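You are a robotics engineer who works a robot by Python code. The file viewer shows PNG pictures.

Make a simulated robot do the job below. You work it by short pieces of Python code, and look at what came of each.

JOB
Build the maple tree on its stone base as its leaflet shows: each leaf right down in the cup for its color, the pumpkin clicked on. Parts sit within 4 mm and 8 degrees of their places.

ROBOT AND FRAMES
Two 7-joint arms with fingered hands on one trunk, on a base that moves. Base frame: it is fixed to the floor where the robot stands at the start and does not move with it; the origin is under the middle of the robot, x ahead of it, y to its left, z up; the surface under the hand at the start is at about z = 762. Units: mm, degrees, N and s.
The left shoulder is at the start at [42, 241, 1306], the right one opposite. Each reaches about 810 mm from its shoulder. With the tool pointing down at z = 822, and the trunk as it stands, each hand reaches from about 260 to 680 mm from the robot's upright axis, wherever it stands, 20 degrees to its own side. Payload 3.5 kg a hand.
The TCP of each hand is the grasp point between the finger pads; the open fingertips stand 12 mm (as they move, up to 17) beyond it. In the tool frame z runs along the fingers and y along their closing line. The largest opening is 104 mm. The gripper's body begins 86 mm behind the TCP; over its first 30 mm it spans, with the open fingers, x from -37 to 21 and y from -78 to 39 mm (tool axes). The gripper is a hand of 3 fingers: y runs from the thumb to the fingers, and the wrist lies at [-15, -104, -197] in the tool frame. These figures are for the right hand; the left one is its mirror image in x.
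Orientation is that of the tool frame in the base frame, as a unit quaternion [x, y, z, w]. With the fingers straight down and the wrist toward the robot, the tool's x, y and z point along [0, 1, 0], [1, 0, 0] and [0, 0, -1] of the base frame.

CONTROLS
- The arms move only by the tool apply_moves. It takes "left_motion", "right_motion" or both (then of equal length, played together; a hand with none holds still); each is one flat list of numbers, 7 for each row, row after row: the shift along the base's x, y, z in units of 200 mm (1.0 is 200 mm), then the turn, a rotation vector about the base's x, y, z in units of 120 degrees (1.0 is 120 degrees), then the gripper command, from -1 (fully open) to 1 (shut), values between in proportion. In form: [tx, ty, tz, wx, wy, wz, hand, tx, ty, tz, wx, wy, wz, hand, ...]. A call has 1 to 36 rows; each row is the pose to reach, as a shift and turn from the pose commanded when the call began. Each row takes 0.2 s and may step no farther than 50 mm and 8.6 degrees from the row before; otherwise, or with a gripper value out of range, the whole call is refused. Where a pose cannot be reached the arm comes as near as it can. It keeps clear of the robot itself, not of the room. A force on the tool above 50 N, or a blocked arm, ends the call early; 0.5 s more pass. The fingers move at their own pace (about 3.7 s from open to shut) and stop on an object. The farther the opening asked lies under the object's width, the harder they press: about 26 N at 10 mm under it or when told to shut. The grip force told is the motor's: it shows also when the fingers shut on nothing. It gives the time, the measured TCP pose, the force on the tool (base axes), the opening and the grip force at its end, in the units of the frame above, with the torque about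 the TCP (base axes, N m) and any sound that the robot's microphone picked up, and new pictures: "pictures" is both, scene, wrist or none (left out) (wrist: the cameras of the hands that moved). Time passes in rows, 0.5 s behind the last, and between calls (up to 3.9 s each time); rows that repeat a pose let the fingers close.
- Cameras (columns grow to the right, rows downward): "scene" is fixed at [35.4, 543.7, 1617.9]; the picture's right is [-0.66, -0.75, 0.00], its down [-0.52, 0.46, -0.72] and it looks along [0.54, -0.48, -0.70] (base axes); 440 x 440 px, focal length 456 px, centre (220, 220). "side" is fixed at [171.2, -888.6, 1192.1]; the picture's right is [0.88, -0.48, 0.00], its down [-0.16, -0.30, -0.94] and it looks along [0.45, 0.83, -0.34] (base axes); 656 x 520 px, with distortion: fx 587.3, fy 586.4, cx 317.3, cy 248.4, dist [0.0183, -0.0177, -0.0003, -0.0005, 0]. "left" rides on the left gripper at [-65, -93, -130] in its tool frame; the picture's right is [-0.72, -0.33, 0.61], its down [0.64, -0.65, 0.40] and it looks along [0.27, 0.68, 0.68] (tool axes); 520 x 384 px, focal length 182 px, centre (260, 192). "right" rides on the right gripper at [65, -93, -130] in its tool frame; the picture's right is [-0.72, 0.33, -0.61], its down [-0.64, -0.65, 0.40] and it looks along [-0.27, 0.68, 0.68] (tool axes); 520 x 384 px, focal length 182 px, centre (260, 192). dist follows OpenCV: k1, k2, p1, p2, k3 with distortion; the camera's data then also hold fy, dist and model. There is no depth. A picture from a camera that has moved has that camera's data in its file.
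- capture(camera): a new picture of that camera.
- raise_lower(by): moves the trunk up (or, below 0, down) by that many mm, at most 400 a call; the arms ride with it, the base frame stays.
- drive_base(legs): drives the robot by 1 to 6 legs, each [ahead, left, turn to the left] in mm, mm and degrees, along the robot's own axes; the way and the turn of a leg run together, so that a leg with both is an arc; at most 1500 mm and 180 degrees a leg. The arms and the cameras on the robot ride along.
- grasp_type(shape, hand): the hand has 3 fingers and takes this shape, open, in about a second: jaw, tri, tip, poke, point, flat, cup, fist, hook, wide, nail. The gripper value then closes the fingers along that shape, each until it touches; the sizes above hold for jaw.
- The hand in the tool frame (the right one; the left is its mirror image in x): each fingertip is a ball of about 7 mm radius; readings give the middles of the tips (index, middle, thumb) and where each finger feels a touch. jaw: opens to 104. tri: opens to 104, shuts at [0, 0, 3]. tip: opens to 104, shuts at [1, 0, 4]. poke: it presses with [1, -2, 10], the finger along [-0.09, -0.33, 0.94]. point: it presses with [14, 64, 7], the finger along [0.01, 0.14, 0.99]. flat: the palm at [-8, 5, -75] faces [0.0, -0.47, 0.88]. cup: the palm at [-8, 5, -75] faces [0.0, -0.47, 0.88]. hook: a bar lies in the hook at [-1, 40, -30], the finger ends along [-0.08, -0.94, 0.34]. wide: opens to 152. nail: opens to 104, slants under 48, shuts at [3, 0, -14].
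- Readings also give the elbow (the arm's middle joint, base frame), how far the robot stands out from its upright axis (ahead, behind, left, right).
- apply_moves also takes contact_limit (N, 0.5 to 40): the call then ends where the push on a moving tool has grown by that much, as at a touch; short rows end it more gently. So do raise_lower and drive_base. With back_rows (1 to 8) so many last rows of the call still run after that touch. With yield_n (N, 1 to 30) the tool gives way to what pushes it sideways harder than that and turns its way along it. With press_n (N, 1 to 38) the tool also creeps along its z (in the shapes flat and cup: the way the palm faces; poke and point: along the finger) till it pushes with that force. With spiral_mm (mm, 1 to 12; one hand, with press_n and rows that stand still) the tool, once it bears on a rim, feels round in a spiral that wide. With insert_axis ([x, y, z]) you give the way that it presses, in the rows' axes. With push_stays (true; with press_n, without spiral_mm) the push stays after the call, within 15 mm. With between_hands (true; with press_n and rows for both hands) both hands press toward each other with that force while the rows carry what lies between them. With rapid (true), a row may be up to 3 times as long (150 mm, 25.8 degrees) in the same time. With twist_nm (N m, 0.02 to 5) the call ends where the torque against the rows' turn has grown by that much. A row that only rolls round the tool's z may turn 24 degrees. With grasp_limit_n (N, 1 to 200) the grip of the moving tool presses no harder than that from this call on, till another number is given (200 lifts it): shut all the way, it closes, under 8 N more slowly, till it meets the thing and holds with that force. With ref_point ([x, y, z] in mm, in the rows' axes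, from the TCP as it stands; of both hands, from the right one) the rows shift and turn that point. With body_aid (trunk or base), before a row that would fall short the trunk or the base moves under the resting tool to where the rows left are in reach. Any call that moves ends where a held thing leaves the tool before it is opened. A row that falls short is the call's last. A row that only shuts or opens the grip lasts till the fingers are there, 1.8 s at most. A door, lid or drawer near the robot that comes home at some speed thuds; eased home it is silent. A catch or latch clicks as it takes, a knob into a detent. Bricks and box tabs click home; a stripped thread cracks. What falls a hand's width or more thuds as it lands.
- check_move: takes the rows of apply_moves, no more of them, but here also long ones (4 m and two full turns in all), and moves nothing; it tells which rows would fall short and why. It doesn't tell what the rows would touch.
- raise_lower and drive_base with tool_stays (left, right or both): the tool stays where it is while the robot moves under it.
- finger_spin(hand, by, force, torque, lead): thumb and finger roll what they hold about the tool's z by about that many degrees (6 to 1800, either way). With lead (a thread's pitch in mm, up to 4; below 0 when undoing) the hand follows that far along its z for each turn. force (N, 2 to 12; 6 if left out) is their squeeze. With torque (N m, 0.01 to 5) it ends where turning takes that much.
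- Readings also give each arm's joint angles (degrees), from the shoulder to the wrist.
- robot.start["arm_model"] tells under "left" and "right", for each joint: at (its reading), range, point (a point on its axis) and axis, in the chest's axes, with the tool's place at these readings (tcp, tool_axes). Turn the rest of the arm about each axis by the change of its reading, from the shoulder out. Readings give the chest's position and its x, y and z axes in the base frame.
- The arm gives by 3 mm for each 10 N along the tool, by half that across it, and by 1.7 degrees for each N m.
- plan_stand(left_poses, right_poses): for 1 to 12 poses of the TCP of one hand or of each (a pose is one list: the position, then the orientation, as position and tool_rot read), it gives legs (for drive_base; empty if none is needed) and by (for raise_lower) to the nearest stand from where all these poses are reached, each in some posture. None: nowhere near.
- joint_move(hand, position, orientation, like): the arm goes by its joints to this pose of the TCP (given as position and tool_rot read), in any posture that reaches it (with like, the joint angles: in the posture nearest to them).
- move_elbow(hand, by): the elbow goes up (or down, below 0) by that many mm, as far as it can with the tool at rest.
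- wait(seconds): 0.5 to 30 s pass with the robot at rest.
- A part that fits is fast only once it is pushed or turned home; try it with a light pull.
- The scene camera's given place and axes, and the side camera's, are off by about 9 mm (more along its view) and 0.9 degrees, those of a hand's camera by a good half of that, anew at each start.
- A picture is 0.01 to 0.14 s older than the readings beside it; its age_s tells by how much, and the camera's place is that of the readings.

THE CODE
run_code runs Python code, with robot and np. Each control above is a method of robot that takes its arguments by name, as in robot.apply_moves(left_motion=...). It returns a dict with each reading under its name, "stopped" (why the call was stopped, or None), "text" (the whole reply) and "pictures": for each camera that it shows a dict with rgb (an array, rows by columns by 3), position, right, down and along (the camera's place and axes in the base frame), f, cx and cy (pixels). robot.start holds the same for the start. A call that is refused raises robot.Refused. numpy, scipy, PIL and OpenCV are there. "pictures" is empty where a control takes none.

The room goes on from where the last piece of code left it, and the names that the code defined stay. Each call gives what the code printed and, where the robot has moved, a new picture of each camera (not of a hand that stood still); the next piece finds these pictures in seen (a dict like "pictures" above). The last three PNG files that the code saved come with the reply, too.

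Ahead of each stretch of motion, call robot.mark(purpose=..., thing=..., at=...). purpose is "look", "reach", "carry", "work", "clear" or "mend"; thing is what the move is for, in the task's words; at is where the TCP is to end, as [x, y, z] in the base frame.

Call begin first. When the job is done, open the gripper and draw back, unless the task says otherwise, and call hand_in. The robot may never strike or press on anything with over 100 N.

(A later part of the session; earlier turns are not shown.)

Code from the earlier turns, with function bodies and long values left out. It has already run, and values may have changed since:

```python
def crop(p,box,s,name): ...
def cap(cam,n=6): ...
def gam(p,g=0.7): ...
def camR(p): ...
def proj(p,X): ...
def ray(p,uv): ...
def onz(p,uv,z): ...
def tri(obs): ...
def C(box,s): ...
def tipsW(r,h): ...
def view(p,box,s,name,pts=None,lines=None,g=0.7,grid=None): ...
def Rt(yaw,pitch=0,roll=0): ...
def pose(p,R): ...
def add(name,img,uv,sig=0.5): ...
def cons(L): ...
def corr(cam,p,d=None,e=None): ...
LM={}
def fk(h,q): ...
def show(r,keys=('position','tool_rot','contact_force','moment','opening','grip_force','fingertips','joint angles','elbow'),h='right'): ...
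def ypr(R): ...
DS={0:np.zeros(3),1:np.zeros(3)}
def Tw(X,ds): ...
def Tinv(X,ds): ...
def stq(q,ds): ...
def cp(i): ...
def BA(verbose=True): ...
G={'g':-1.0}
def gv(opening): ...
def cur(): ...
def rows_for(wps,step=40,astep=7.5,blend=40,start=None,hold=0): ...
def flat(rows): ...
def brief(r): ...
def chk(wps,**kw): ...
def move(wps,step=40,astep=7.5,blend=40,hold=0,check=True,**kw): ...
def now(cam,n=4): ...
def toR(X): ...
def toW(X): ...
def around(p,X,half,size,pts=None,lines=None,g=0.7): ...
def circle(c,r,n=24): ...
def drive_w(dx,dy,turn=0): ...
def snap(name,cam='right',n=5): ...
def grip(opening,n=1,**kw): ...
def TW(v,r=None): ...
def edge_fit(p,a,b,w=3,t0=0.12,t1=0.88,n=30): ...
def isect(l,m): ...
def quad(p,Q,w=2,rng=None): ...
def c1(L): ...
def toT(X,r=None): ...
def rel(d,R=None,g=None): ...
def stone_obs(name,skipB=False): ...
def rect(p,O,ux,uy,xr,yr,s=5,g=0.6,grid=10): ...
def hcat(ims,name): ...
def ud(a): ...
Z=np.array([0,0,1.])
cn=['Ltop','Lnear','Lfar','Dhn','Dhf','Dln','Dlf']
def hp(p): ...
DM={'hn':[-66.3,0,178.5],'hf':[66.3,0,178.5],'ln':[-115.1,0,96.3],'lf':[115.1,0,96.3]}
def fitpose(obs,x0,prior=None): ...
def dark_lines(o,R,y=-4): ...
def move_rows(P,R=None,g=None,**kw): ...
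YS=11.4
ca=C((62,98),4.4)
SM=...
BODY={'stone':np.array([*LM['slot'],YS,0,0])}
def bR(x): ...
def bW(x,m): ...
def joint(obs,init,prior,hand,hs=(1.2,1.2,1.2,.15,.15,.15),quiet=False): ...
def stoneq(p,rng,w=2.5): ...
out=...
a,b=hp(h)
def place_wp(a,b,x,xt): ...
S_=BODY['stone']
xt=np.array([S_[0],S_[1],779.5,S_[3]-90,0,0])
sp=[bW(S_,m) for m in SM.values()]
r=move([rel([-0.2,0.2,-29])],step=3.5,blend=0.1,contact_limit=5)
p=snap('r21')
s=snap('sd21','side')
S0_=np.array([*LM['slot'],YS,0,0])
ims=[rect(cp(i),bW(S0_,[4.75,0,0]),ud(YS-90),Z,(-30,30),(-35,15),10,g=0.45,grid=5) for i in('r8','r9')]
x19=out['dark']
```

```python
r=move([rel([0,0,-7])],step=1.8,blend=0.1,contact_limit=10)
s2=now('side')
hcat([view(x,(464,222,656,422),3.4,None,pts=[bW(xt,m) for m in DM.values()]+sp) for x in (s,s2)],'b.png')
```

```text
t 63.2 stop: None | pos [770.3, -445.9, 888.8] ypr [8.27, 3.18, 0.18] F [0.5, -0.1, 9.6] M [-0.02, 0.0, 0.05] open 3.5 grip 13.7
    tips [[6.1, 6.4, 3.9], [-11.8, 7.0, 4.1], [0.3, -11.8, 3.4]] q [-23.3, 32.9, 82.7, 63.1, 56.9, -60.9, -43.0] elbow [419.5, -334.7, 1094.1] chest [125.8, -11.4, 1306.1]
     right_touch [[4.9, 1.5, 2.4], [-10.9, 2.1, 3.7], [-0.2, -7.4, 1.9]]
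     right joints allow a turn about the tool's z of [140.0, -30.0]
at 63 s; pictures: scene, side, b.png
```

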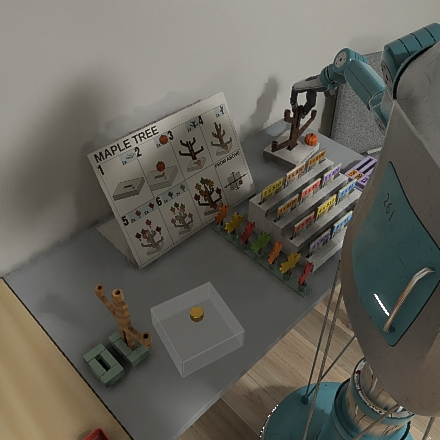

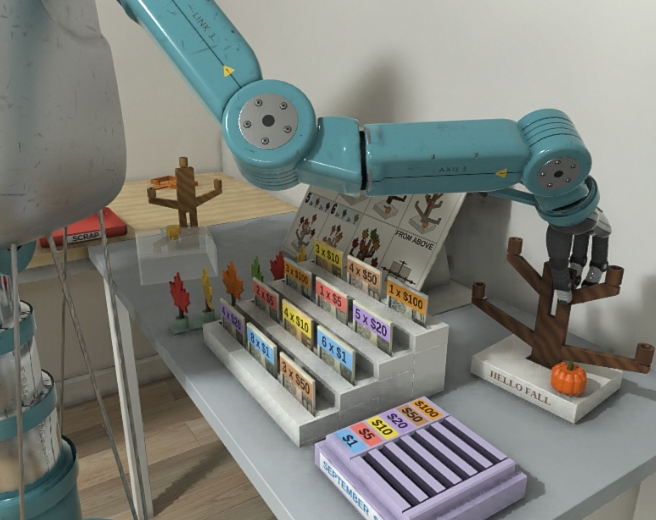

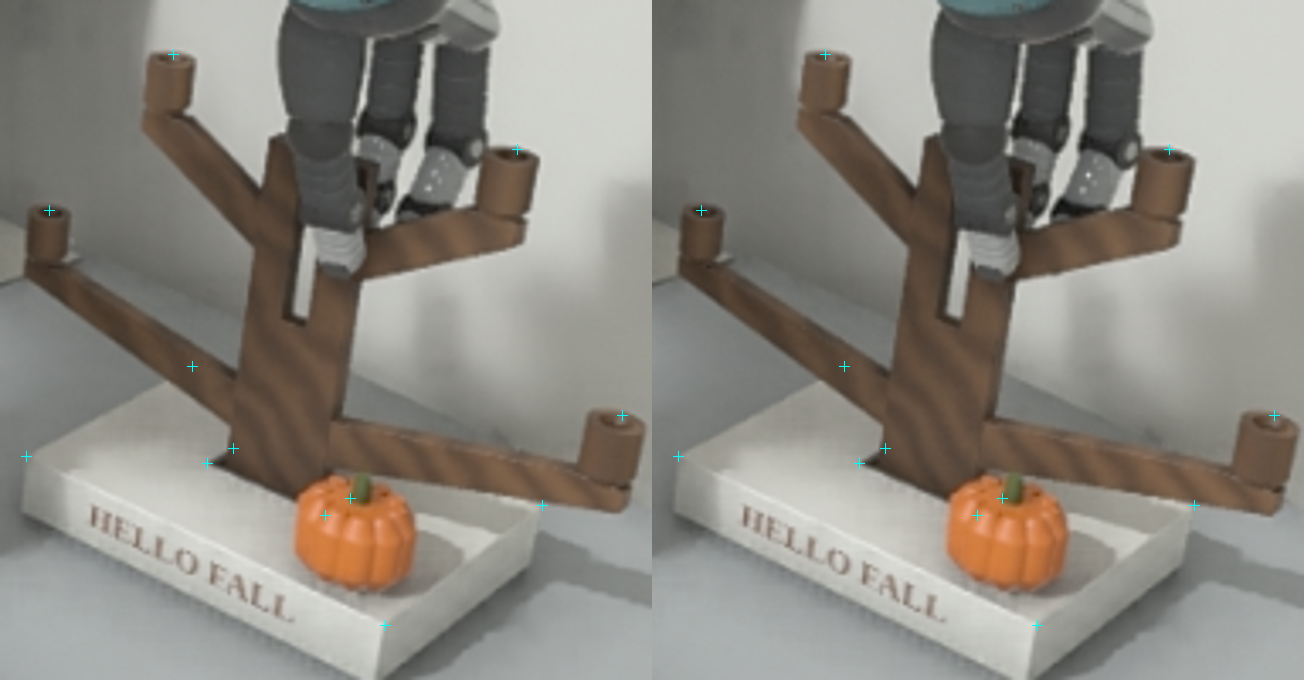

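```python
robot.mark(purpose='clear',thing='dark trunk plate',at=[770,-447,970])
g=gv(30)
r=robot.apply_moves(right_motion=[0,0,5/200,0,0,0,1.0]+[0,0,6/200,0,0,0,g]*3); G['g']=g; brief(r)
LCn=(LM['Ltop']+LM['Lnear']+LM['Lfar'])/3*[1,1,0]
GL=toR(LCn)+Rt(93.2).apply([2.5,2,0]); GL[2]=912.5
if 'right_touch' not in r:
    robot.mark(purpose='reach',thing='light trunk plate',at=[float(x) for x in GL])
    r=move([([770,-447,1000],Rt(10),None),([690,-80,1020],Rt(30),None),([590,230,1025],Rt(78),None),([GL[0],GL[1],1020],Rt(93.2),None),([GL[0],GL[1],968],None,None)],step=44,blend=35)
    p=snap('r22'); s=snap('sd22','side'); q=snap('sc22','scene'); tw=toW(tipsW(r,'right'))
    view(p,(62,98,362,384),4.4,'a.png',pts=list(tw)+[LM[n] for n in cn[:3]],g=0.6)
    xt[2]=758
    view(s,(444,222,664,442),6,'b.png',pts=[bW(xt,m) for m in DM.values()]+sp)
    view(q,(240,74,350,184),9,'c.png',pts=[bW(xt,m) for m in DM.values()]+sp)
```

```text
t 64.5 stop: None | pos [769.2, -447.6, 888.2] ypr [8.1, 2.87, 0.37] F [-0.1, -0.3, -0.8] M [0.0, 0.01, -0.01] open 26.2 grip 0.1
    tips [[6.0, 21.0, 3.9], [-11.4, 20.8, 3.4], [0.2, -23.2, 2.9]] q [-23.5, 32.7, 82.8, 63.5, 56.8, -61.4, -42.6] elbow [420.6, -338.4, 1092.4] chest [127.5, -11.1, 1305.9]
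     left_mean force [-0.2, -0.29, 0.04]
     right_mean force [0.17, 0.21, 0.51]
     right joints allow a turn about the tool's z of [140.0, -30.0]
t 70.1 stop: None | pos [513.1, 350.9, 966.7] ypr [93.09, 0.11, -0.35] F [0.0, 0.3, -0.4] M [0.01, -0.03, 0.0] open 28.6 grip 0.1
    tips [[6.2, 22.1, 4.0], [-11.7, 21.9, 4.0], [0.2, -23.2, 2.9]] q [38.9, 12.1, -28.5, 87.8, 33.6, -76.7, -9.5] elbow [488.6, -13.8, 1077.3] chest [127.6, -11.9, 1307.7]
     right joints allow a turn about the tool's z of [140.0, -70.0]
at 70 s; pictures: scene, right, side, a.png, b.png, c.png
```

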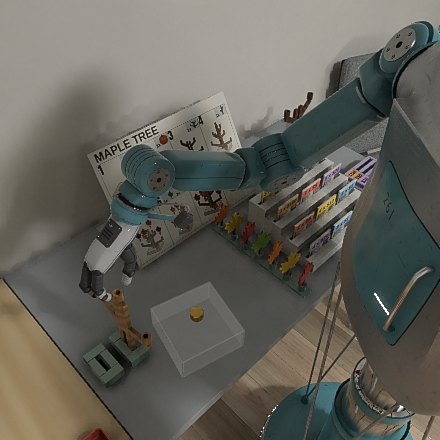

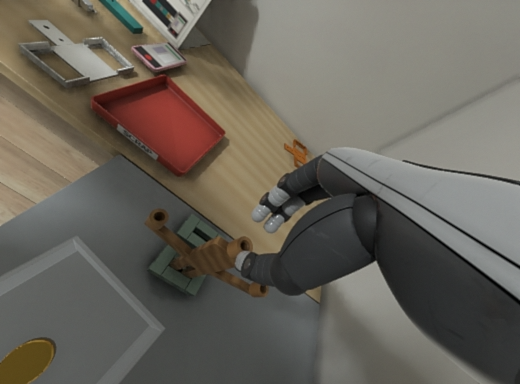

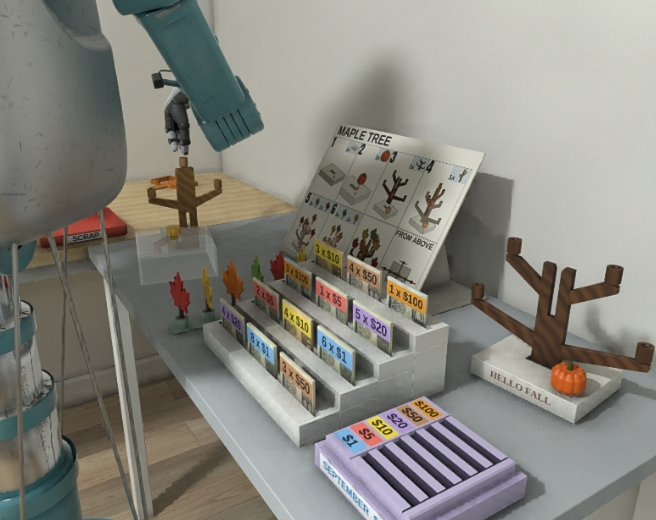

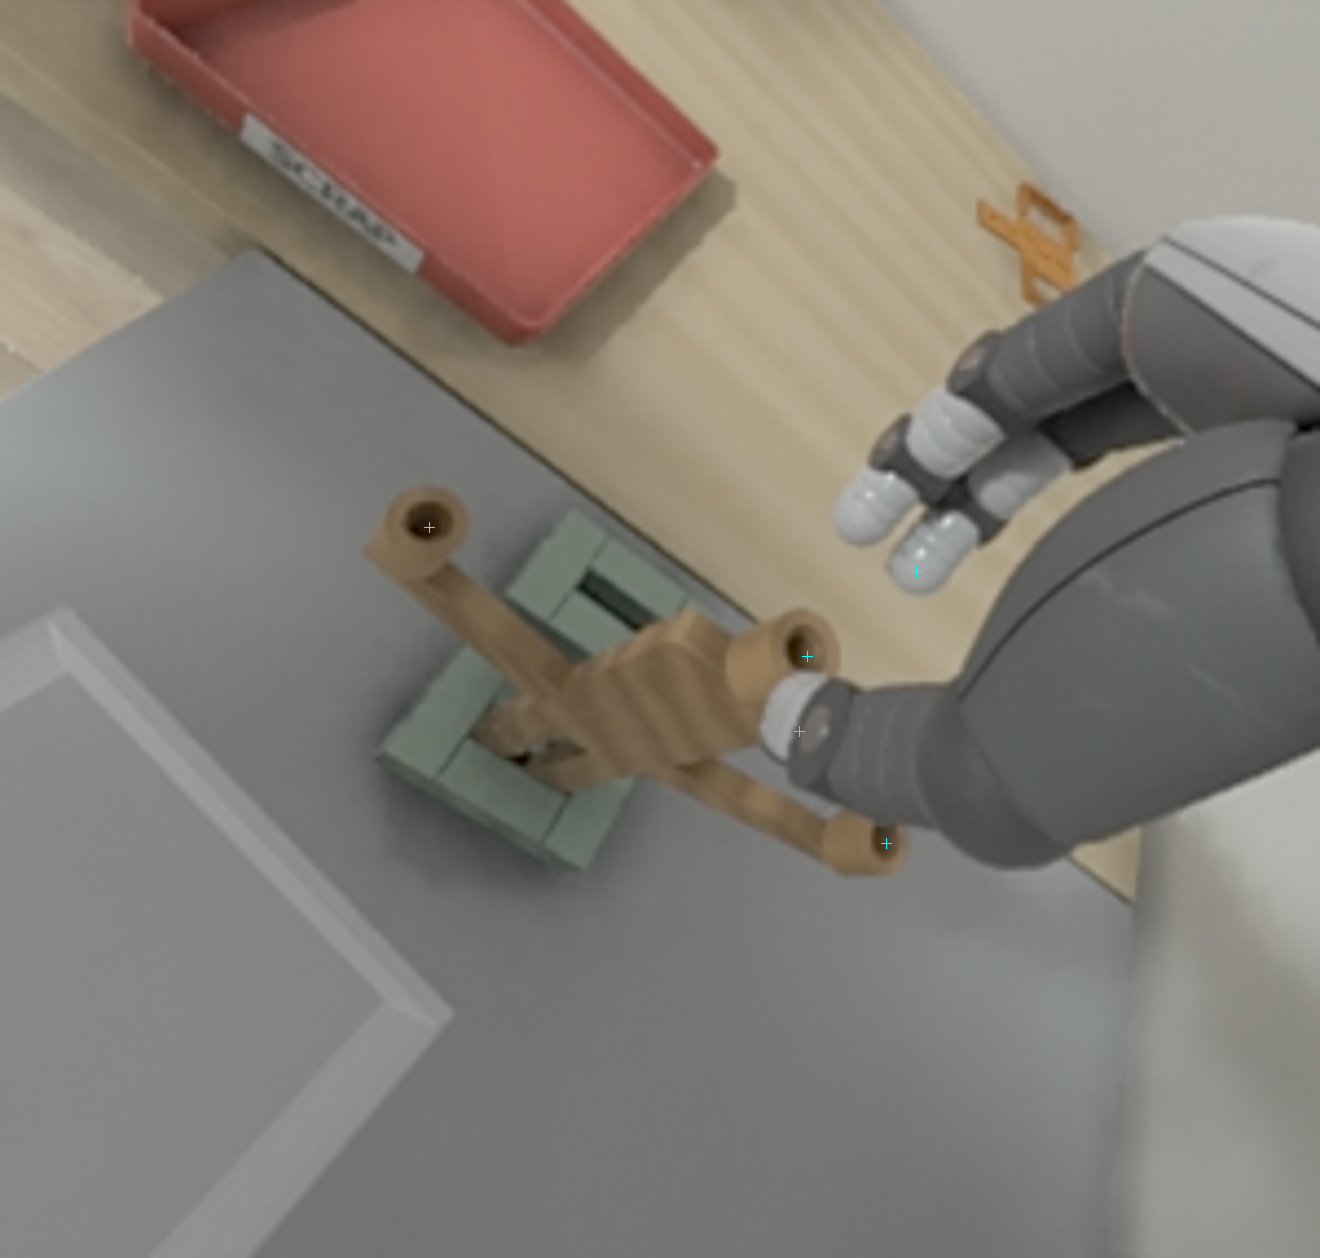

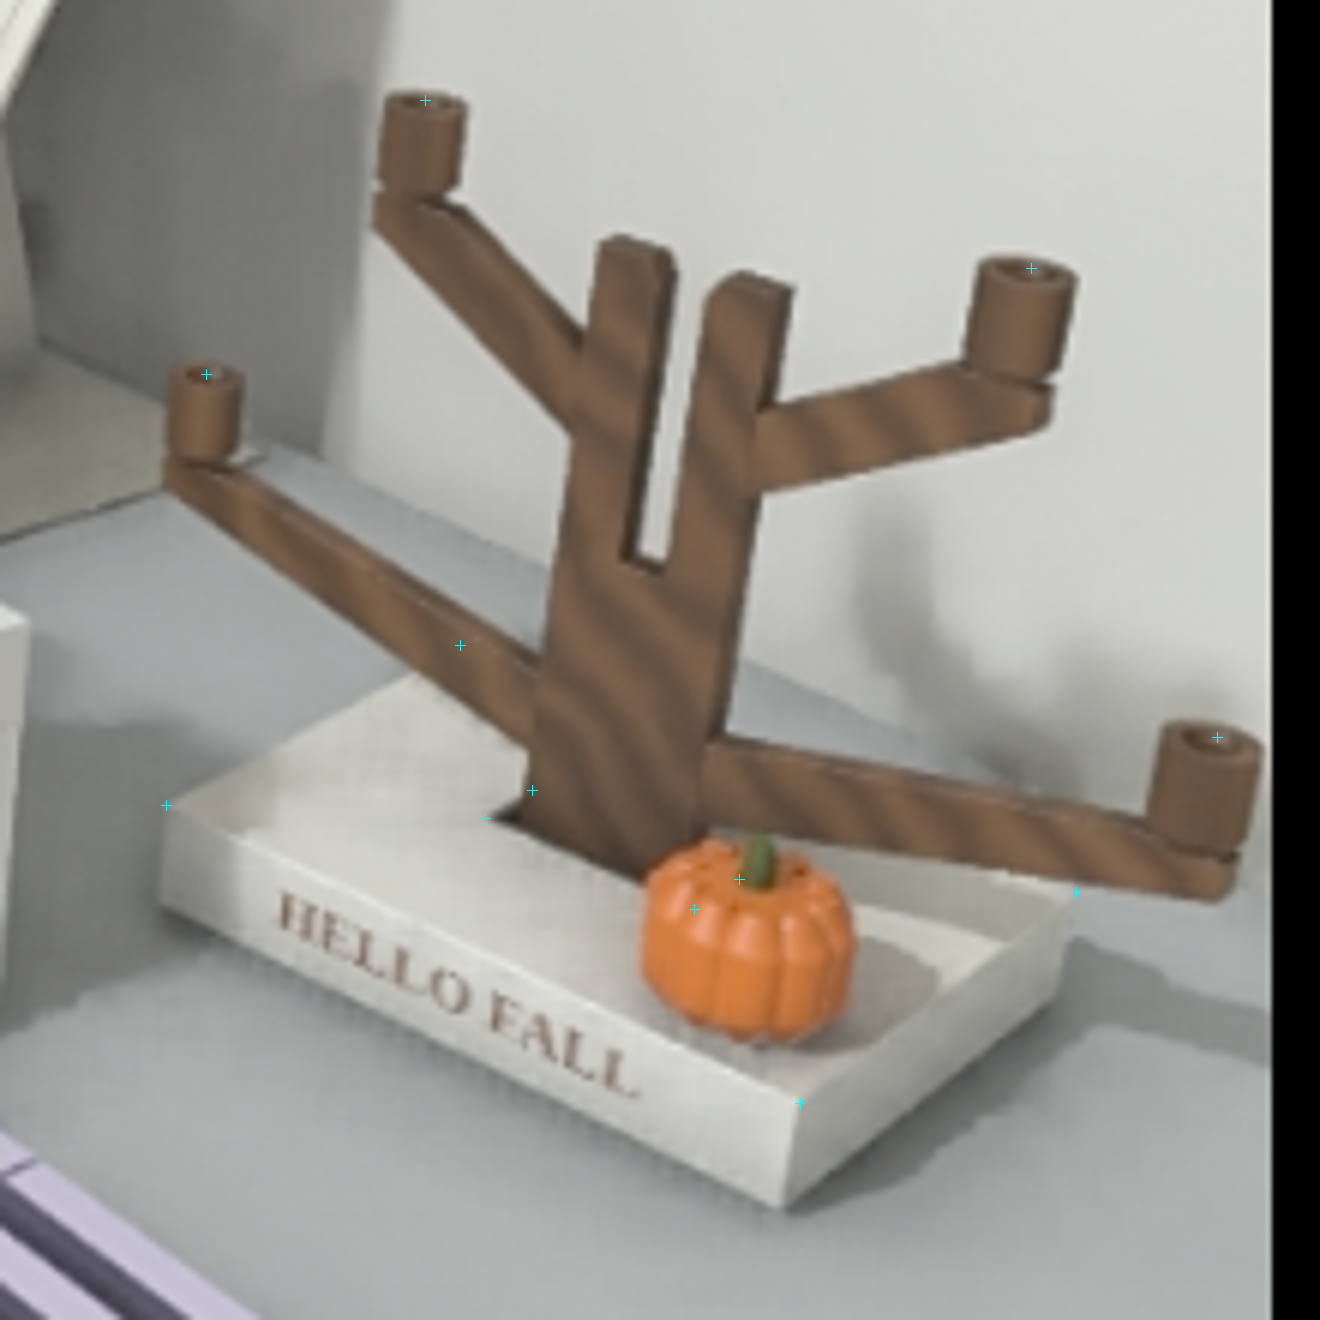

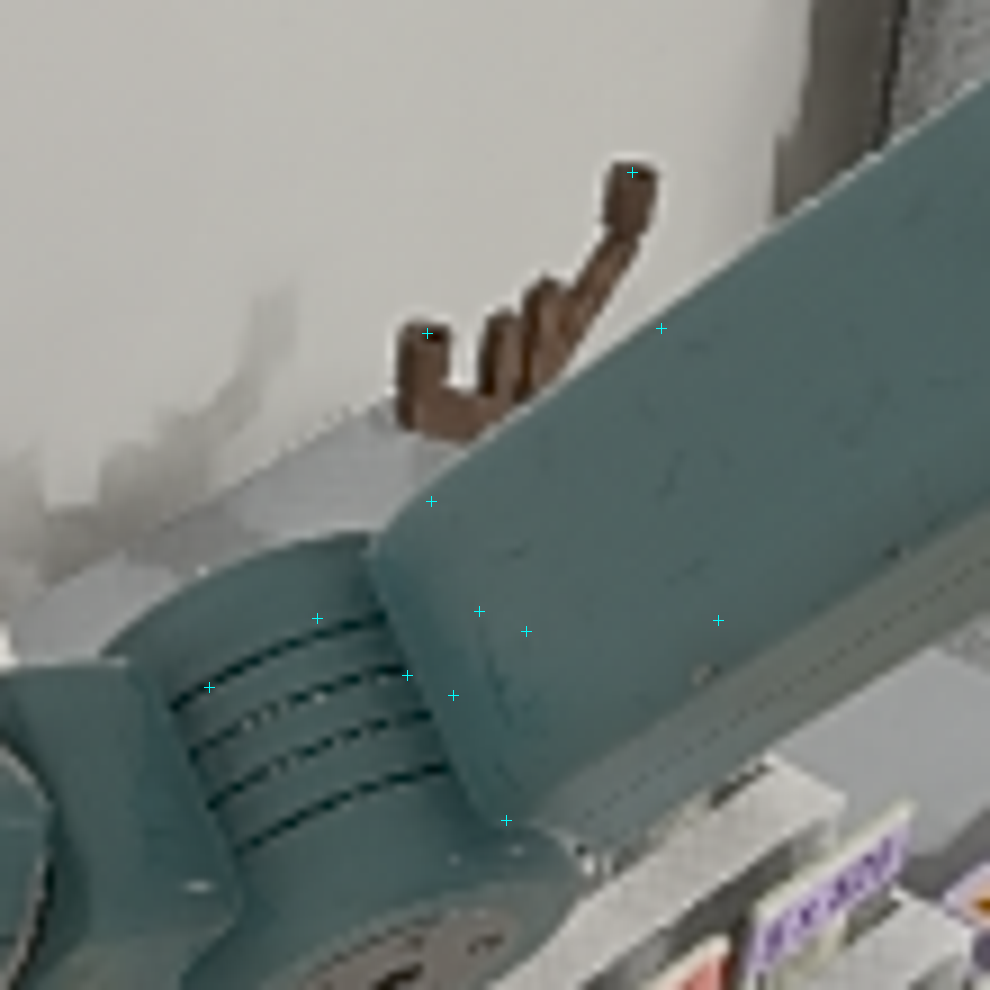

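```python
for n,uv in dict(Ltop=ca(805,647),Lnear=ca(429,521),Lfar=ca(886,841),bx3=ca(62,604),bx1=ca(455,1013)).items(): add(n,'r22',uv,0.5)
BA([]); a,b=hp(cp('r22')); print(a,ypr(b))
LCn=(LM['Ltop']+LM['Lnear']+LM['Lfar'])/3*[1,1,0]
T=LCn+Rt(93.2).apply([2.5,1.8,0]); T[2]=912.5; d=T-a; print(d)
r=move([rel([d[0],d[1],-15],Rt(93.2)),rel(d)],step=15,blend=3)
p=snap('r23'); tw=toW(tipsW(r,'right'))
view(p,(62,98,362,384),4.4,'a.png',pts=list(tw)+[LM[n] for n in cn[:3]],g=0.6)
```

```text
cost 66.43605928649276 336
scene [-3.72, 1.93, -9.14, 0.33, -0.98, 1.03] [2.15, 1.96, 1.47, 0.1, 0.11, 0.09]
side [-1.57, 1.91, -1.05, -0.31, -0.14, -0.3] [1.49, 1.47, 1.75, 0.09, 0.09, 0.08]
left [1.4, -1.6, 10.3, 0.01, 0.18, -0.19] [1.24, 1.23, 1.62, 0.17, 0.18, 0.16]
right [0.13, -4.29, 13.39, -0.13, -0.05, -0.15] [0.68, 0.69, 0.78, 0.12, 0.12, 0.1]
stand 1 [0.9, -0.68, -0.08] [1.26, 1.25, 0.14]
stand 2 [0.57, -0.31, -0.07] [1.12, 0.93, 0.13]
stand 3 [0.63, 0.36, -0.03] [1.5, 1.3, 0.17]
stand 4 [-0.19, -0.06, -0.02] [0.79, 0.8, 0.1]
Dhn [446.5 408.6 933. ] [0.8 0.8 0.9] {'left': [1.3, -0.1]}
B4 [ 691.5 -369.5  777.3] [1.1 1.  0.9] {'scene': [-1.8, 0.5]}
rth0 [ 430.2 -236.9 1064.8] [0.7 0.7 0.7] {'right': [0.4, -1.8]}
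rind0 [ 547.8 -230.6 1063.6] [0.8 0.7 0.7] {'scene': [0.9, 0.2]}
lth0 [ 339.   528.4 1079.7] [0.8 0.8 0.8] {'left': [-1.6, -0.9]}
pegb [ 738.5 -487.   777.4] [1.2 1.2 0.9] {'r8': [-1.2, 0.6]}
[513.  351.2 967.3] [93.13, 0.11, -0.26]
[  0.5  -0.  -54.8]
t 71.7 stop: None | pos [514.5, 350.5, 914.1] ypr [93.09, -0.11, 0.0] F [1.0, 0.0, 0.2] M [0.01, 0.0, -0.02] open 28.6 grip 0.0
    tips [[6.2, 22.1, 4.0], [-11.7, 21.9, 4.0], [0.2, -23.2, 2.9]] q [36.9, 13.2, -32.0, 80.9, 34.7, -67.3, -11.3] elbow [482.8, -24.5, 1071.5] chest [127.2, -11.2, 1307.0]
     right joints allow a turn about the tool's z of [130.0, -60.0]
at 72 s; pictures: scene, right, side, a.png
```

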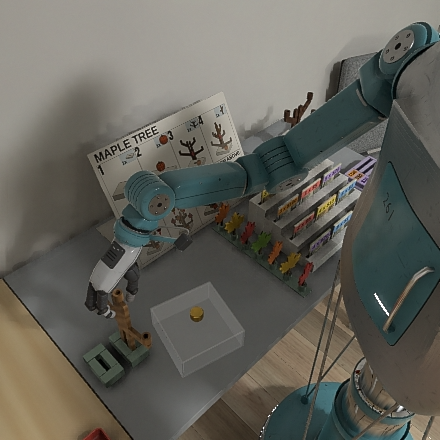

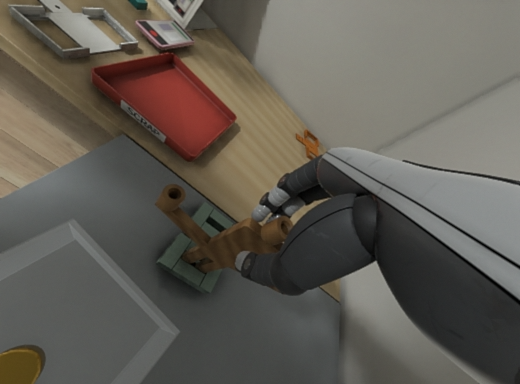

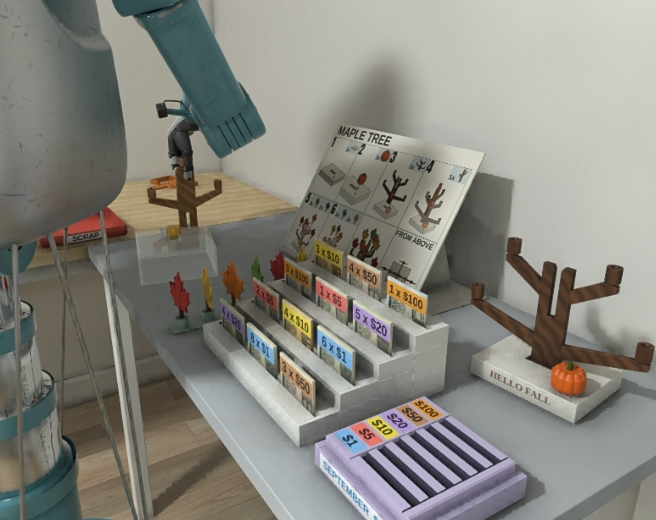

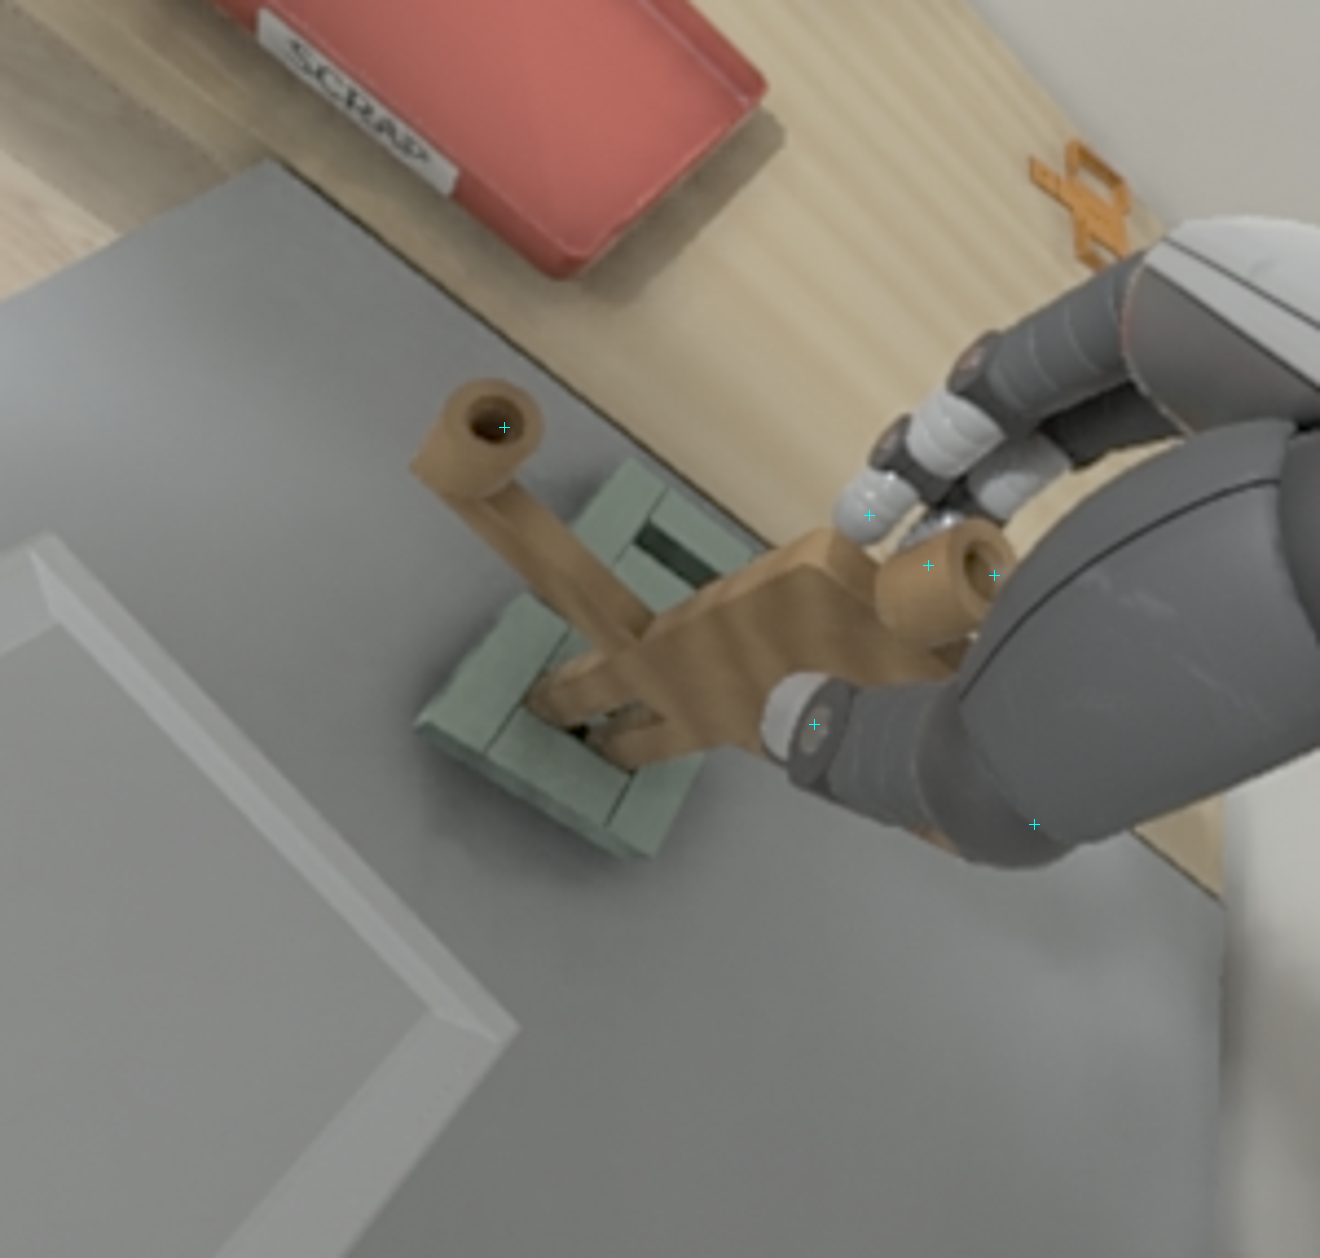

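```python
row=[0,0,-1.5/200,0,0,0,1.0]
r=robot.apply_moves(right_motion=row*7,grasp_limit_n=14); G['g']=1.0; brief(r)
p=snap('r24'); tw=toW(tipsW(r,'right'))
view(p,(122,148,322,318),6,'a.png',pts=list(tw)+[LM[n] for n in cn[:3]],g=0.6)
x,y,z=cur()[0]
for yw in (-78.7,101.3):
    T=toR(S_[:3])+Rt(yw).apply([2.5,2,0])
    chk([([x,y,1000],None,None),([600,200,1075],Rt(93+(yw-93)*.25),None),([660,-120,1100],Rt(93+(yw-93)*.6),None),([T[0]-5,T[1]+10,1135],Rt(yw),None),([T[0],T[1],1096],None,None)],step=42)
```

```text
t 73.5 stop: None | pos [514.1, 351.5, 911.0] ypr [93.21, -0.11, 0.0] F [0.2, -0.1, -0.9] M [0.01, 0.03, -0.01] open 3.4 grip 13.6
    tips [[5.3, 7.6, 4.2], [-11.9, 7.9, 3.8], [-0.5, -9.8, 3.5]] q [36.8, 13.1, -32.1, 80.5, 34.7, -66.9, -11.5] elbow [487.5, -22.9, 1069.6] chest [127.2, -11.1, 1306.9]
     left_mean force [0.25, -0.22, 0.15]
     right_mean force [-0.33, -0.07, 0.33]
     right_touch [[4.6, 3.7, 4.3], [-11.3, 3.6, 3.3], [0.2, -5.1, 2.6]]
     right joints allow a turn about the tool's z of [100.0, -60.0]
28 {'stopped': None, 'text': 'right hand would fall short: row 14, 15, 16, 17, 18, 19 (row 14: joint 4 at its end (1 is at the shoulder); short by 17.0 mm and 3.0 degrees; another posture of the arm reaches the last pose; with body_aid the robot looks for a place from which the rows are in reach)\nright fingertips at the last pose, as now bent (base frame): [[775.0, -439.0, 1092.0], [759.0, -442.0, 1092.0], [767.0, -422.0, 1093.0]]', 'right hand would fall short': 'row 14, 15, 16, 17, 18, 19 (row 14: joint 4 at its end (1 is at the shoulder); short by 17.0 mm and 3.0 degrees; another posture of the arm reaches the last pose; with body_aid the robot looks for a place from which the rows are in reach)', 'right fingertips at the last pose, as now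 bent (base frame)': [[775.0, -439.0, 1092.0], [759.0, -442.0, 1092.0], [767.0, -422.0, 1093.0]]}
24 {'stopped': None, 'text': 'right hand would fall short: row 23, 24 (row 23: joint 6 at its end (1 is at the shoulder); short by 26.0 mm and 0.0 degrees; no clear posture reaches the last pose from here; it does with the base -71.0 mm ahead and -71.0 to the left; it does with the tool turned by [-29.0, -6.0, 0.0] degrees about the base axes; with body_aid the robot looks for a place from which the rows are in reach)\nright fingertips at the last pose, as now bent (base frame): [[757.0, -422.0, 1092.0], [773.0, -419.0, 1092.0], [765.0, -439.0, 1093.0]]', 'right hand would fall short': 'row 23, 24 (row 23: joint 6 at its end (1 is at the shoulder); short by 26.0 mm and 0.0 degrees; no clear posture reaches the last pose from here; it does with the base -71.0 mm ahead and -71.0 to the left; it does with the tool turned by [-29.0, -6.0, 0.0] degrees about the base axes; with body_aid the robot looks for a place from which the rows are in reach)', 'right fingertips at the last pose, as now bent (base frame)': [[757.0, -422.0, 1092.0], [773.0, -419.0, 1092.0], [765.0, -439.0, 1093.0]]}
at 74 s; pictures: scene, right, side, a.png
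```

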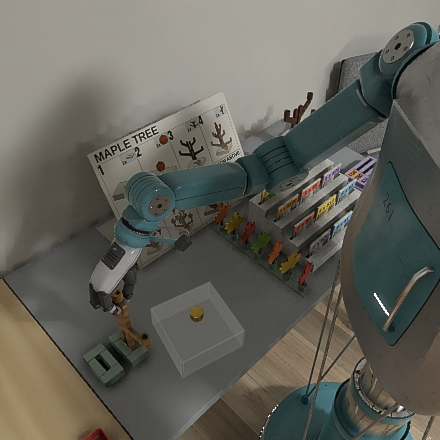

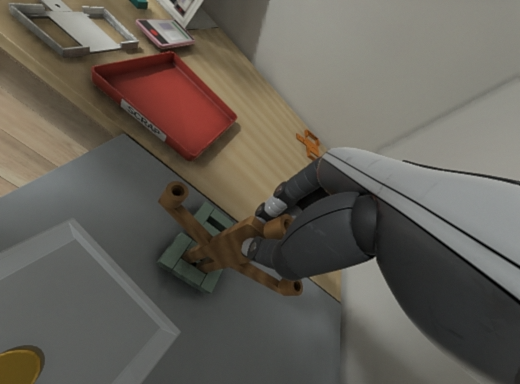

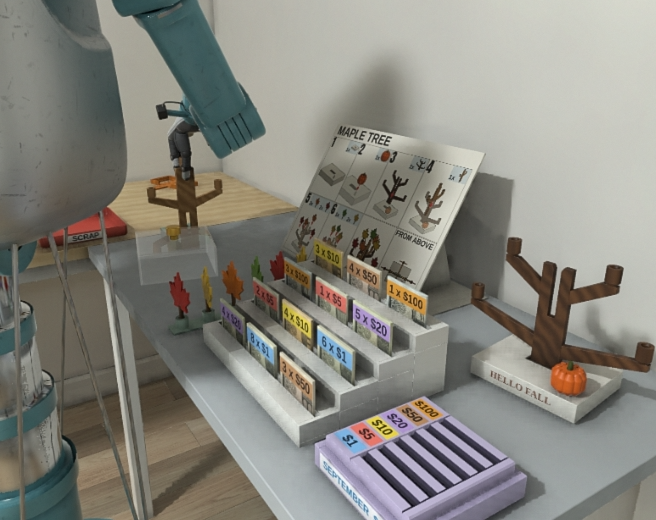

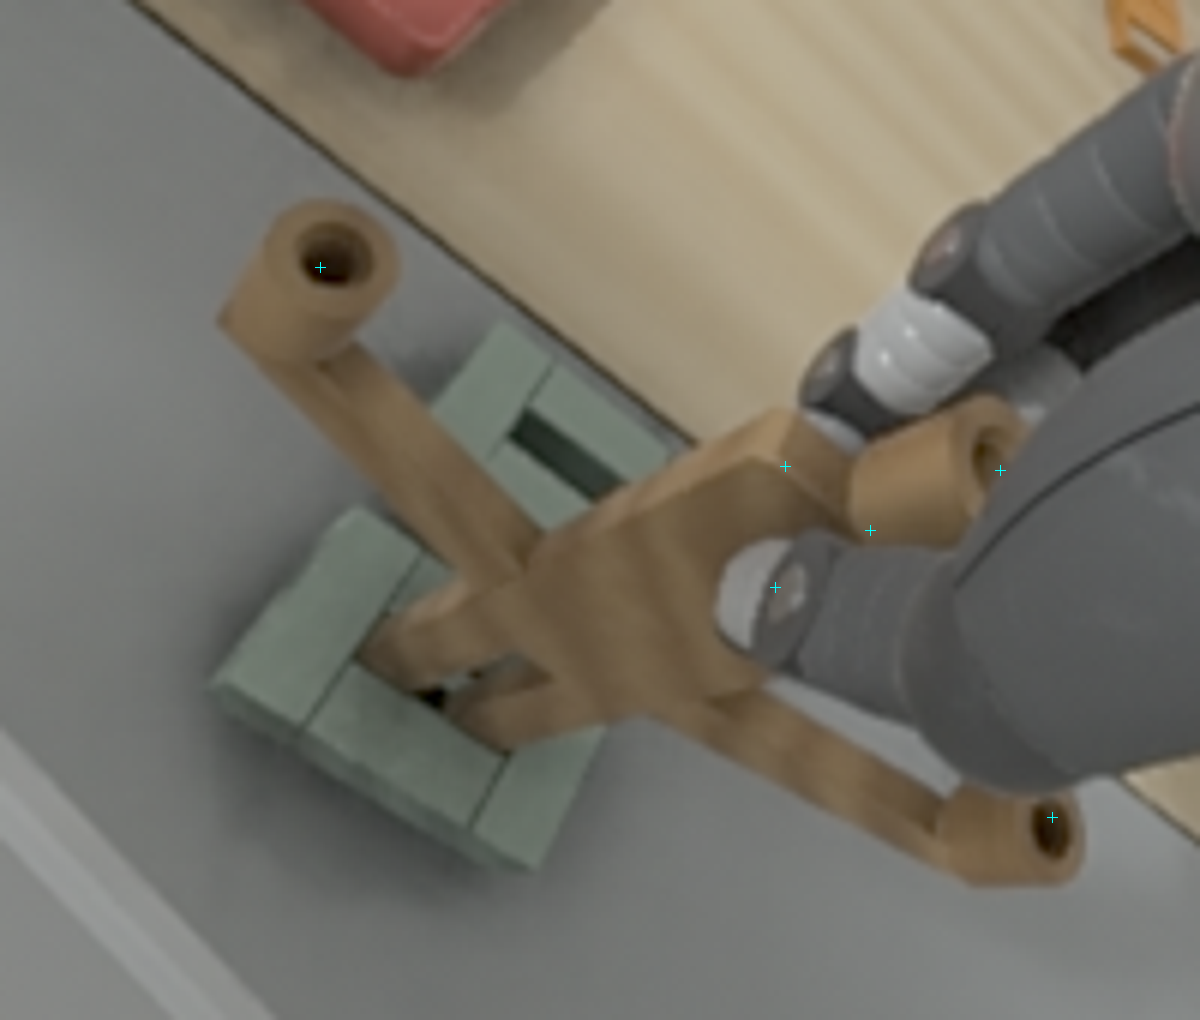

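```python
robot.mark(purpose='carry',thing='light trunk plate',at=[768,-432,935])
rows,path,g=rows_for([([x,y,z+110],None,None),([620,250,1080],Rt(62),None)],step=38,blend=35,start=(np.array([x,y,z+14]),cur()[1]))
rows=[[0,0,5/200,0,0,0,1],[0,0,14/200,0,0,0,1]]+[[a_[0],a_[1],a_[2]+14/200]+a_[3:] for a_ in rows]
c=robot.check_move(right_motion=flat(rows)); assert c['text'].startswith('every'),c['text']
r=robot.apply_moves(right_motion=flat(rows)); brief(r)
r=drive_w(-70,-230)
T=toR(S_[:3])+Rt(-78.7).apply([2.5,1,0])
WP=[([690,-230,1105],Rt(-5),None),([T[0]-5,T[1]+10,1128],Rt(-78.7),None),([T[0],T[1],1098],None,None)]
chk(WP,step=42)
```

```text
t 76.0 stop: None | pos [621.1, 249.0, 1079.9] ypr [62.12, 0.17, 0.28] F [0.7, -0.4, -0.4] M [-0.01, 0.04, -0.02] open 3.0 grip 13.9
    tips [[5.3, 7.6, 4.2], [-10.4, 6.6, 4.1], [1.0, -10.7, 3.6]] q [40.2, 26.7, -16.4, 108.7, 31.3, -97.3, 16.8] elbow [546.7, -65.7, 1099.7] chest [127.2, -11.0, 1306.9]
     right_touch [[4.8, 3.6, 4.0], [-9.4, 3.2, 4.1], [0.3, -5.4, 2.9]]
     right joints allow a turn about the tool's z of [40.0, -130.0]
t 78.1 stop: None | pos [550.9, 19.5, 1079.4] ypr [62.12, 0.17, 0.28] F [0.2, 0.4, -0.7] M [0.02, -0.01, -0.01] open 2.5 grip 13.9
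    tips [[5.3, 7.6, 4.2], [-10.4, 6.6, 4.1], [1.0, -10.7, 3.6]] q [40.3, 26.6, -16.5, 108.7, 31.2, -97.3, 16.7] elbow [475.4, -298.9, 1103.0] chest [60.3, -240.9, 1307.5]
     right_touch [[5.8, 4.2, 4.6], [-10.4, 2.2, 4.2], [0.3, -6.5, 3.3]]
[42.6, -256.6, 53.1] [-136.6, 376.4, 1081.5]
21 {'stopped': None, 'text': 'every row is in reach\nright fingertips at the last pose, as now bent (base frame): [[776.0, -437.0, 1094.0], [761.0, -439.0, 1094.0], [768.0, -419.0, 1095.0]]', 'every row is in reach': '', 'right fingertips at the last pose, as now bent (base frame)': [[776.0, -437.0, 1094.0], [761.0, -439.0, 1094.0], [768.0, -419.0, 1095.0]]}
at 78 s; pictures: scene, right, left, side
```

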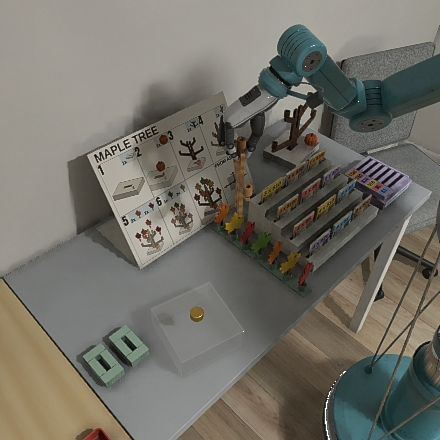

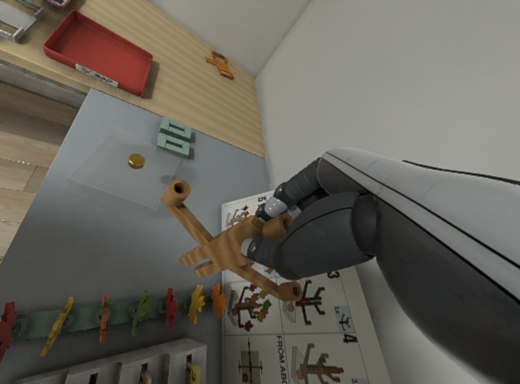

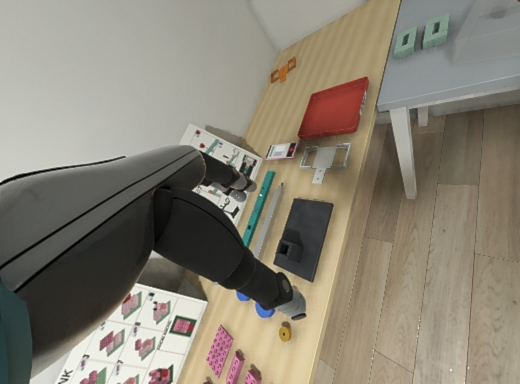

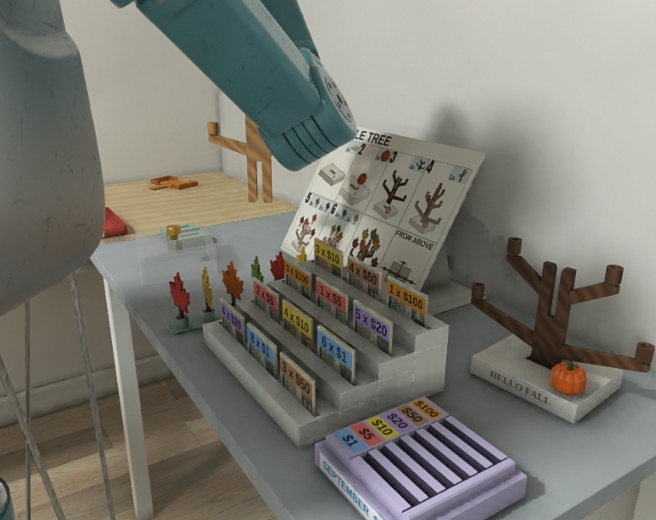

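```python
snap('r25'); snap('sd25','side'); snap('sc25','scene')
DS[5]=np.zeros(3)
r=move(WP,step=42,blend=30)
p=snap('r26'); s=snap('sd26','side'); q=snap('sc26','scene')
BODY['dark']=np.array([S_[0],S_[1],758,S_[3]-90,0,0])
LMo={'t':[0,0,192.7],'n':[-75,0,134.5],'f':[75,0,134.5]}
xl=np.array([*TW([-2.5,-1,156.5]),-78.7-90,0,0])
pts=[bW(xl,m) for m in LMo.values()]+[bW(BODY['dark'],m) for m in DM.values()]+sp
view(p,(110,150,330,350),6,'a.png',pts=pts,g=0.6)
view(s,(456,60,656,300),5.5,'b.png',pts=pts)
view(q,(255,25,355,155),9,'c.png',pts=pts)
```

```text
t 82.7 stop: None | pos [770.9, -430.3, 1097.0] ypr [-78.41, -0.34, 0.03] F [0.6, -0.6, -0.7] M [-0.01, 0.0, 0.0] open 2.0 grip 13.5
    tips [[5.3, 7.6, 4.2], [-10.4, 6.6, 4.1], [1.0, -10.7, 3.6]] q [45.4, 87.4, -41.8, 82.9, 57.0, -110.6, 120.5] elbow [527.9, -518.6, 1298.1] chest [59.1, -239.9, 1306.5]
     right_touch [[5.8, 4.3, 3.4], [-10.4, 2.3, 4.6], [0.1, -6.6, 3.0]]
     right joints allow a turn about the tool's z of [10.0, -190.0]
at 83 s; pictures: scene, right, side, a.png, b.png, c.png
```

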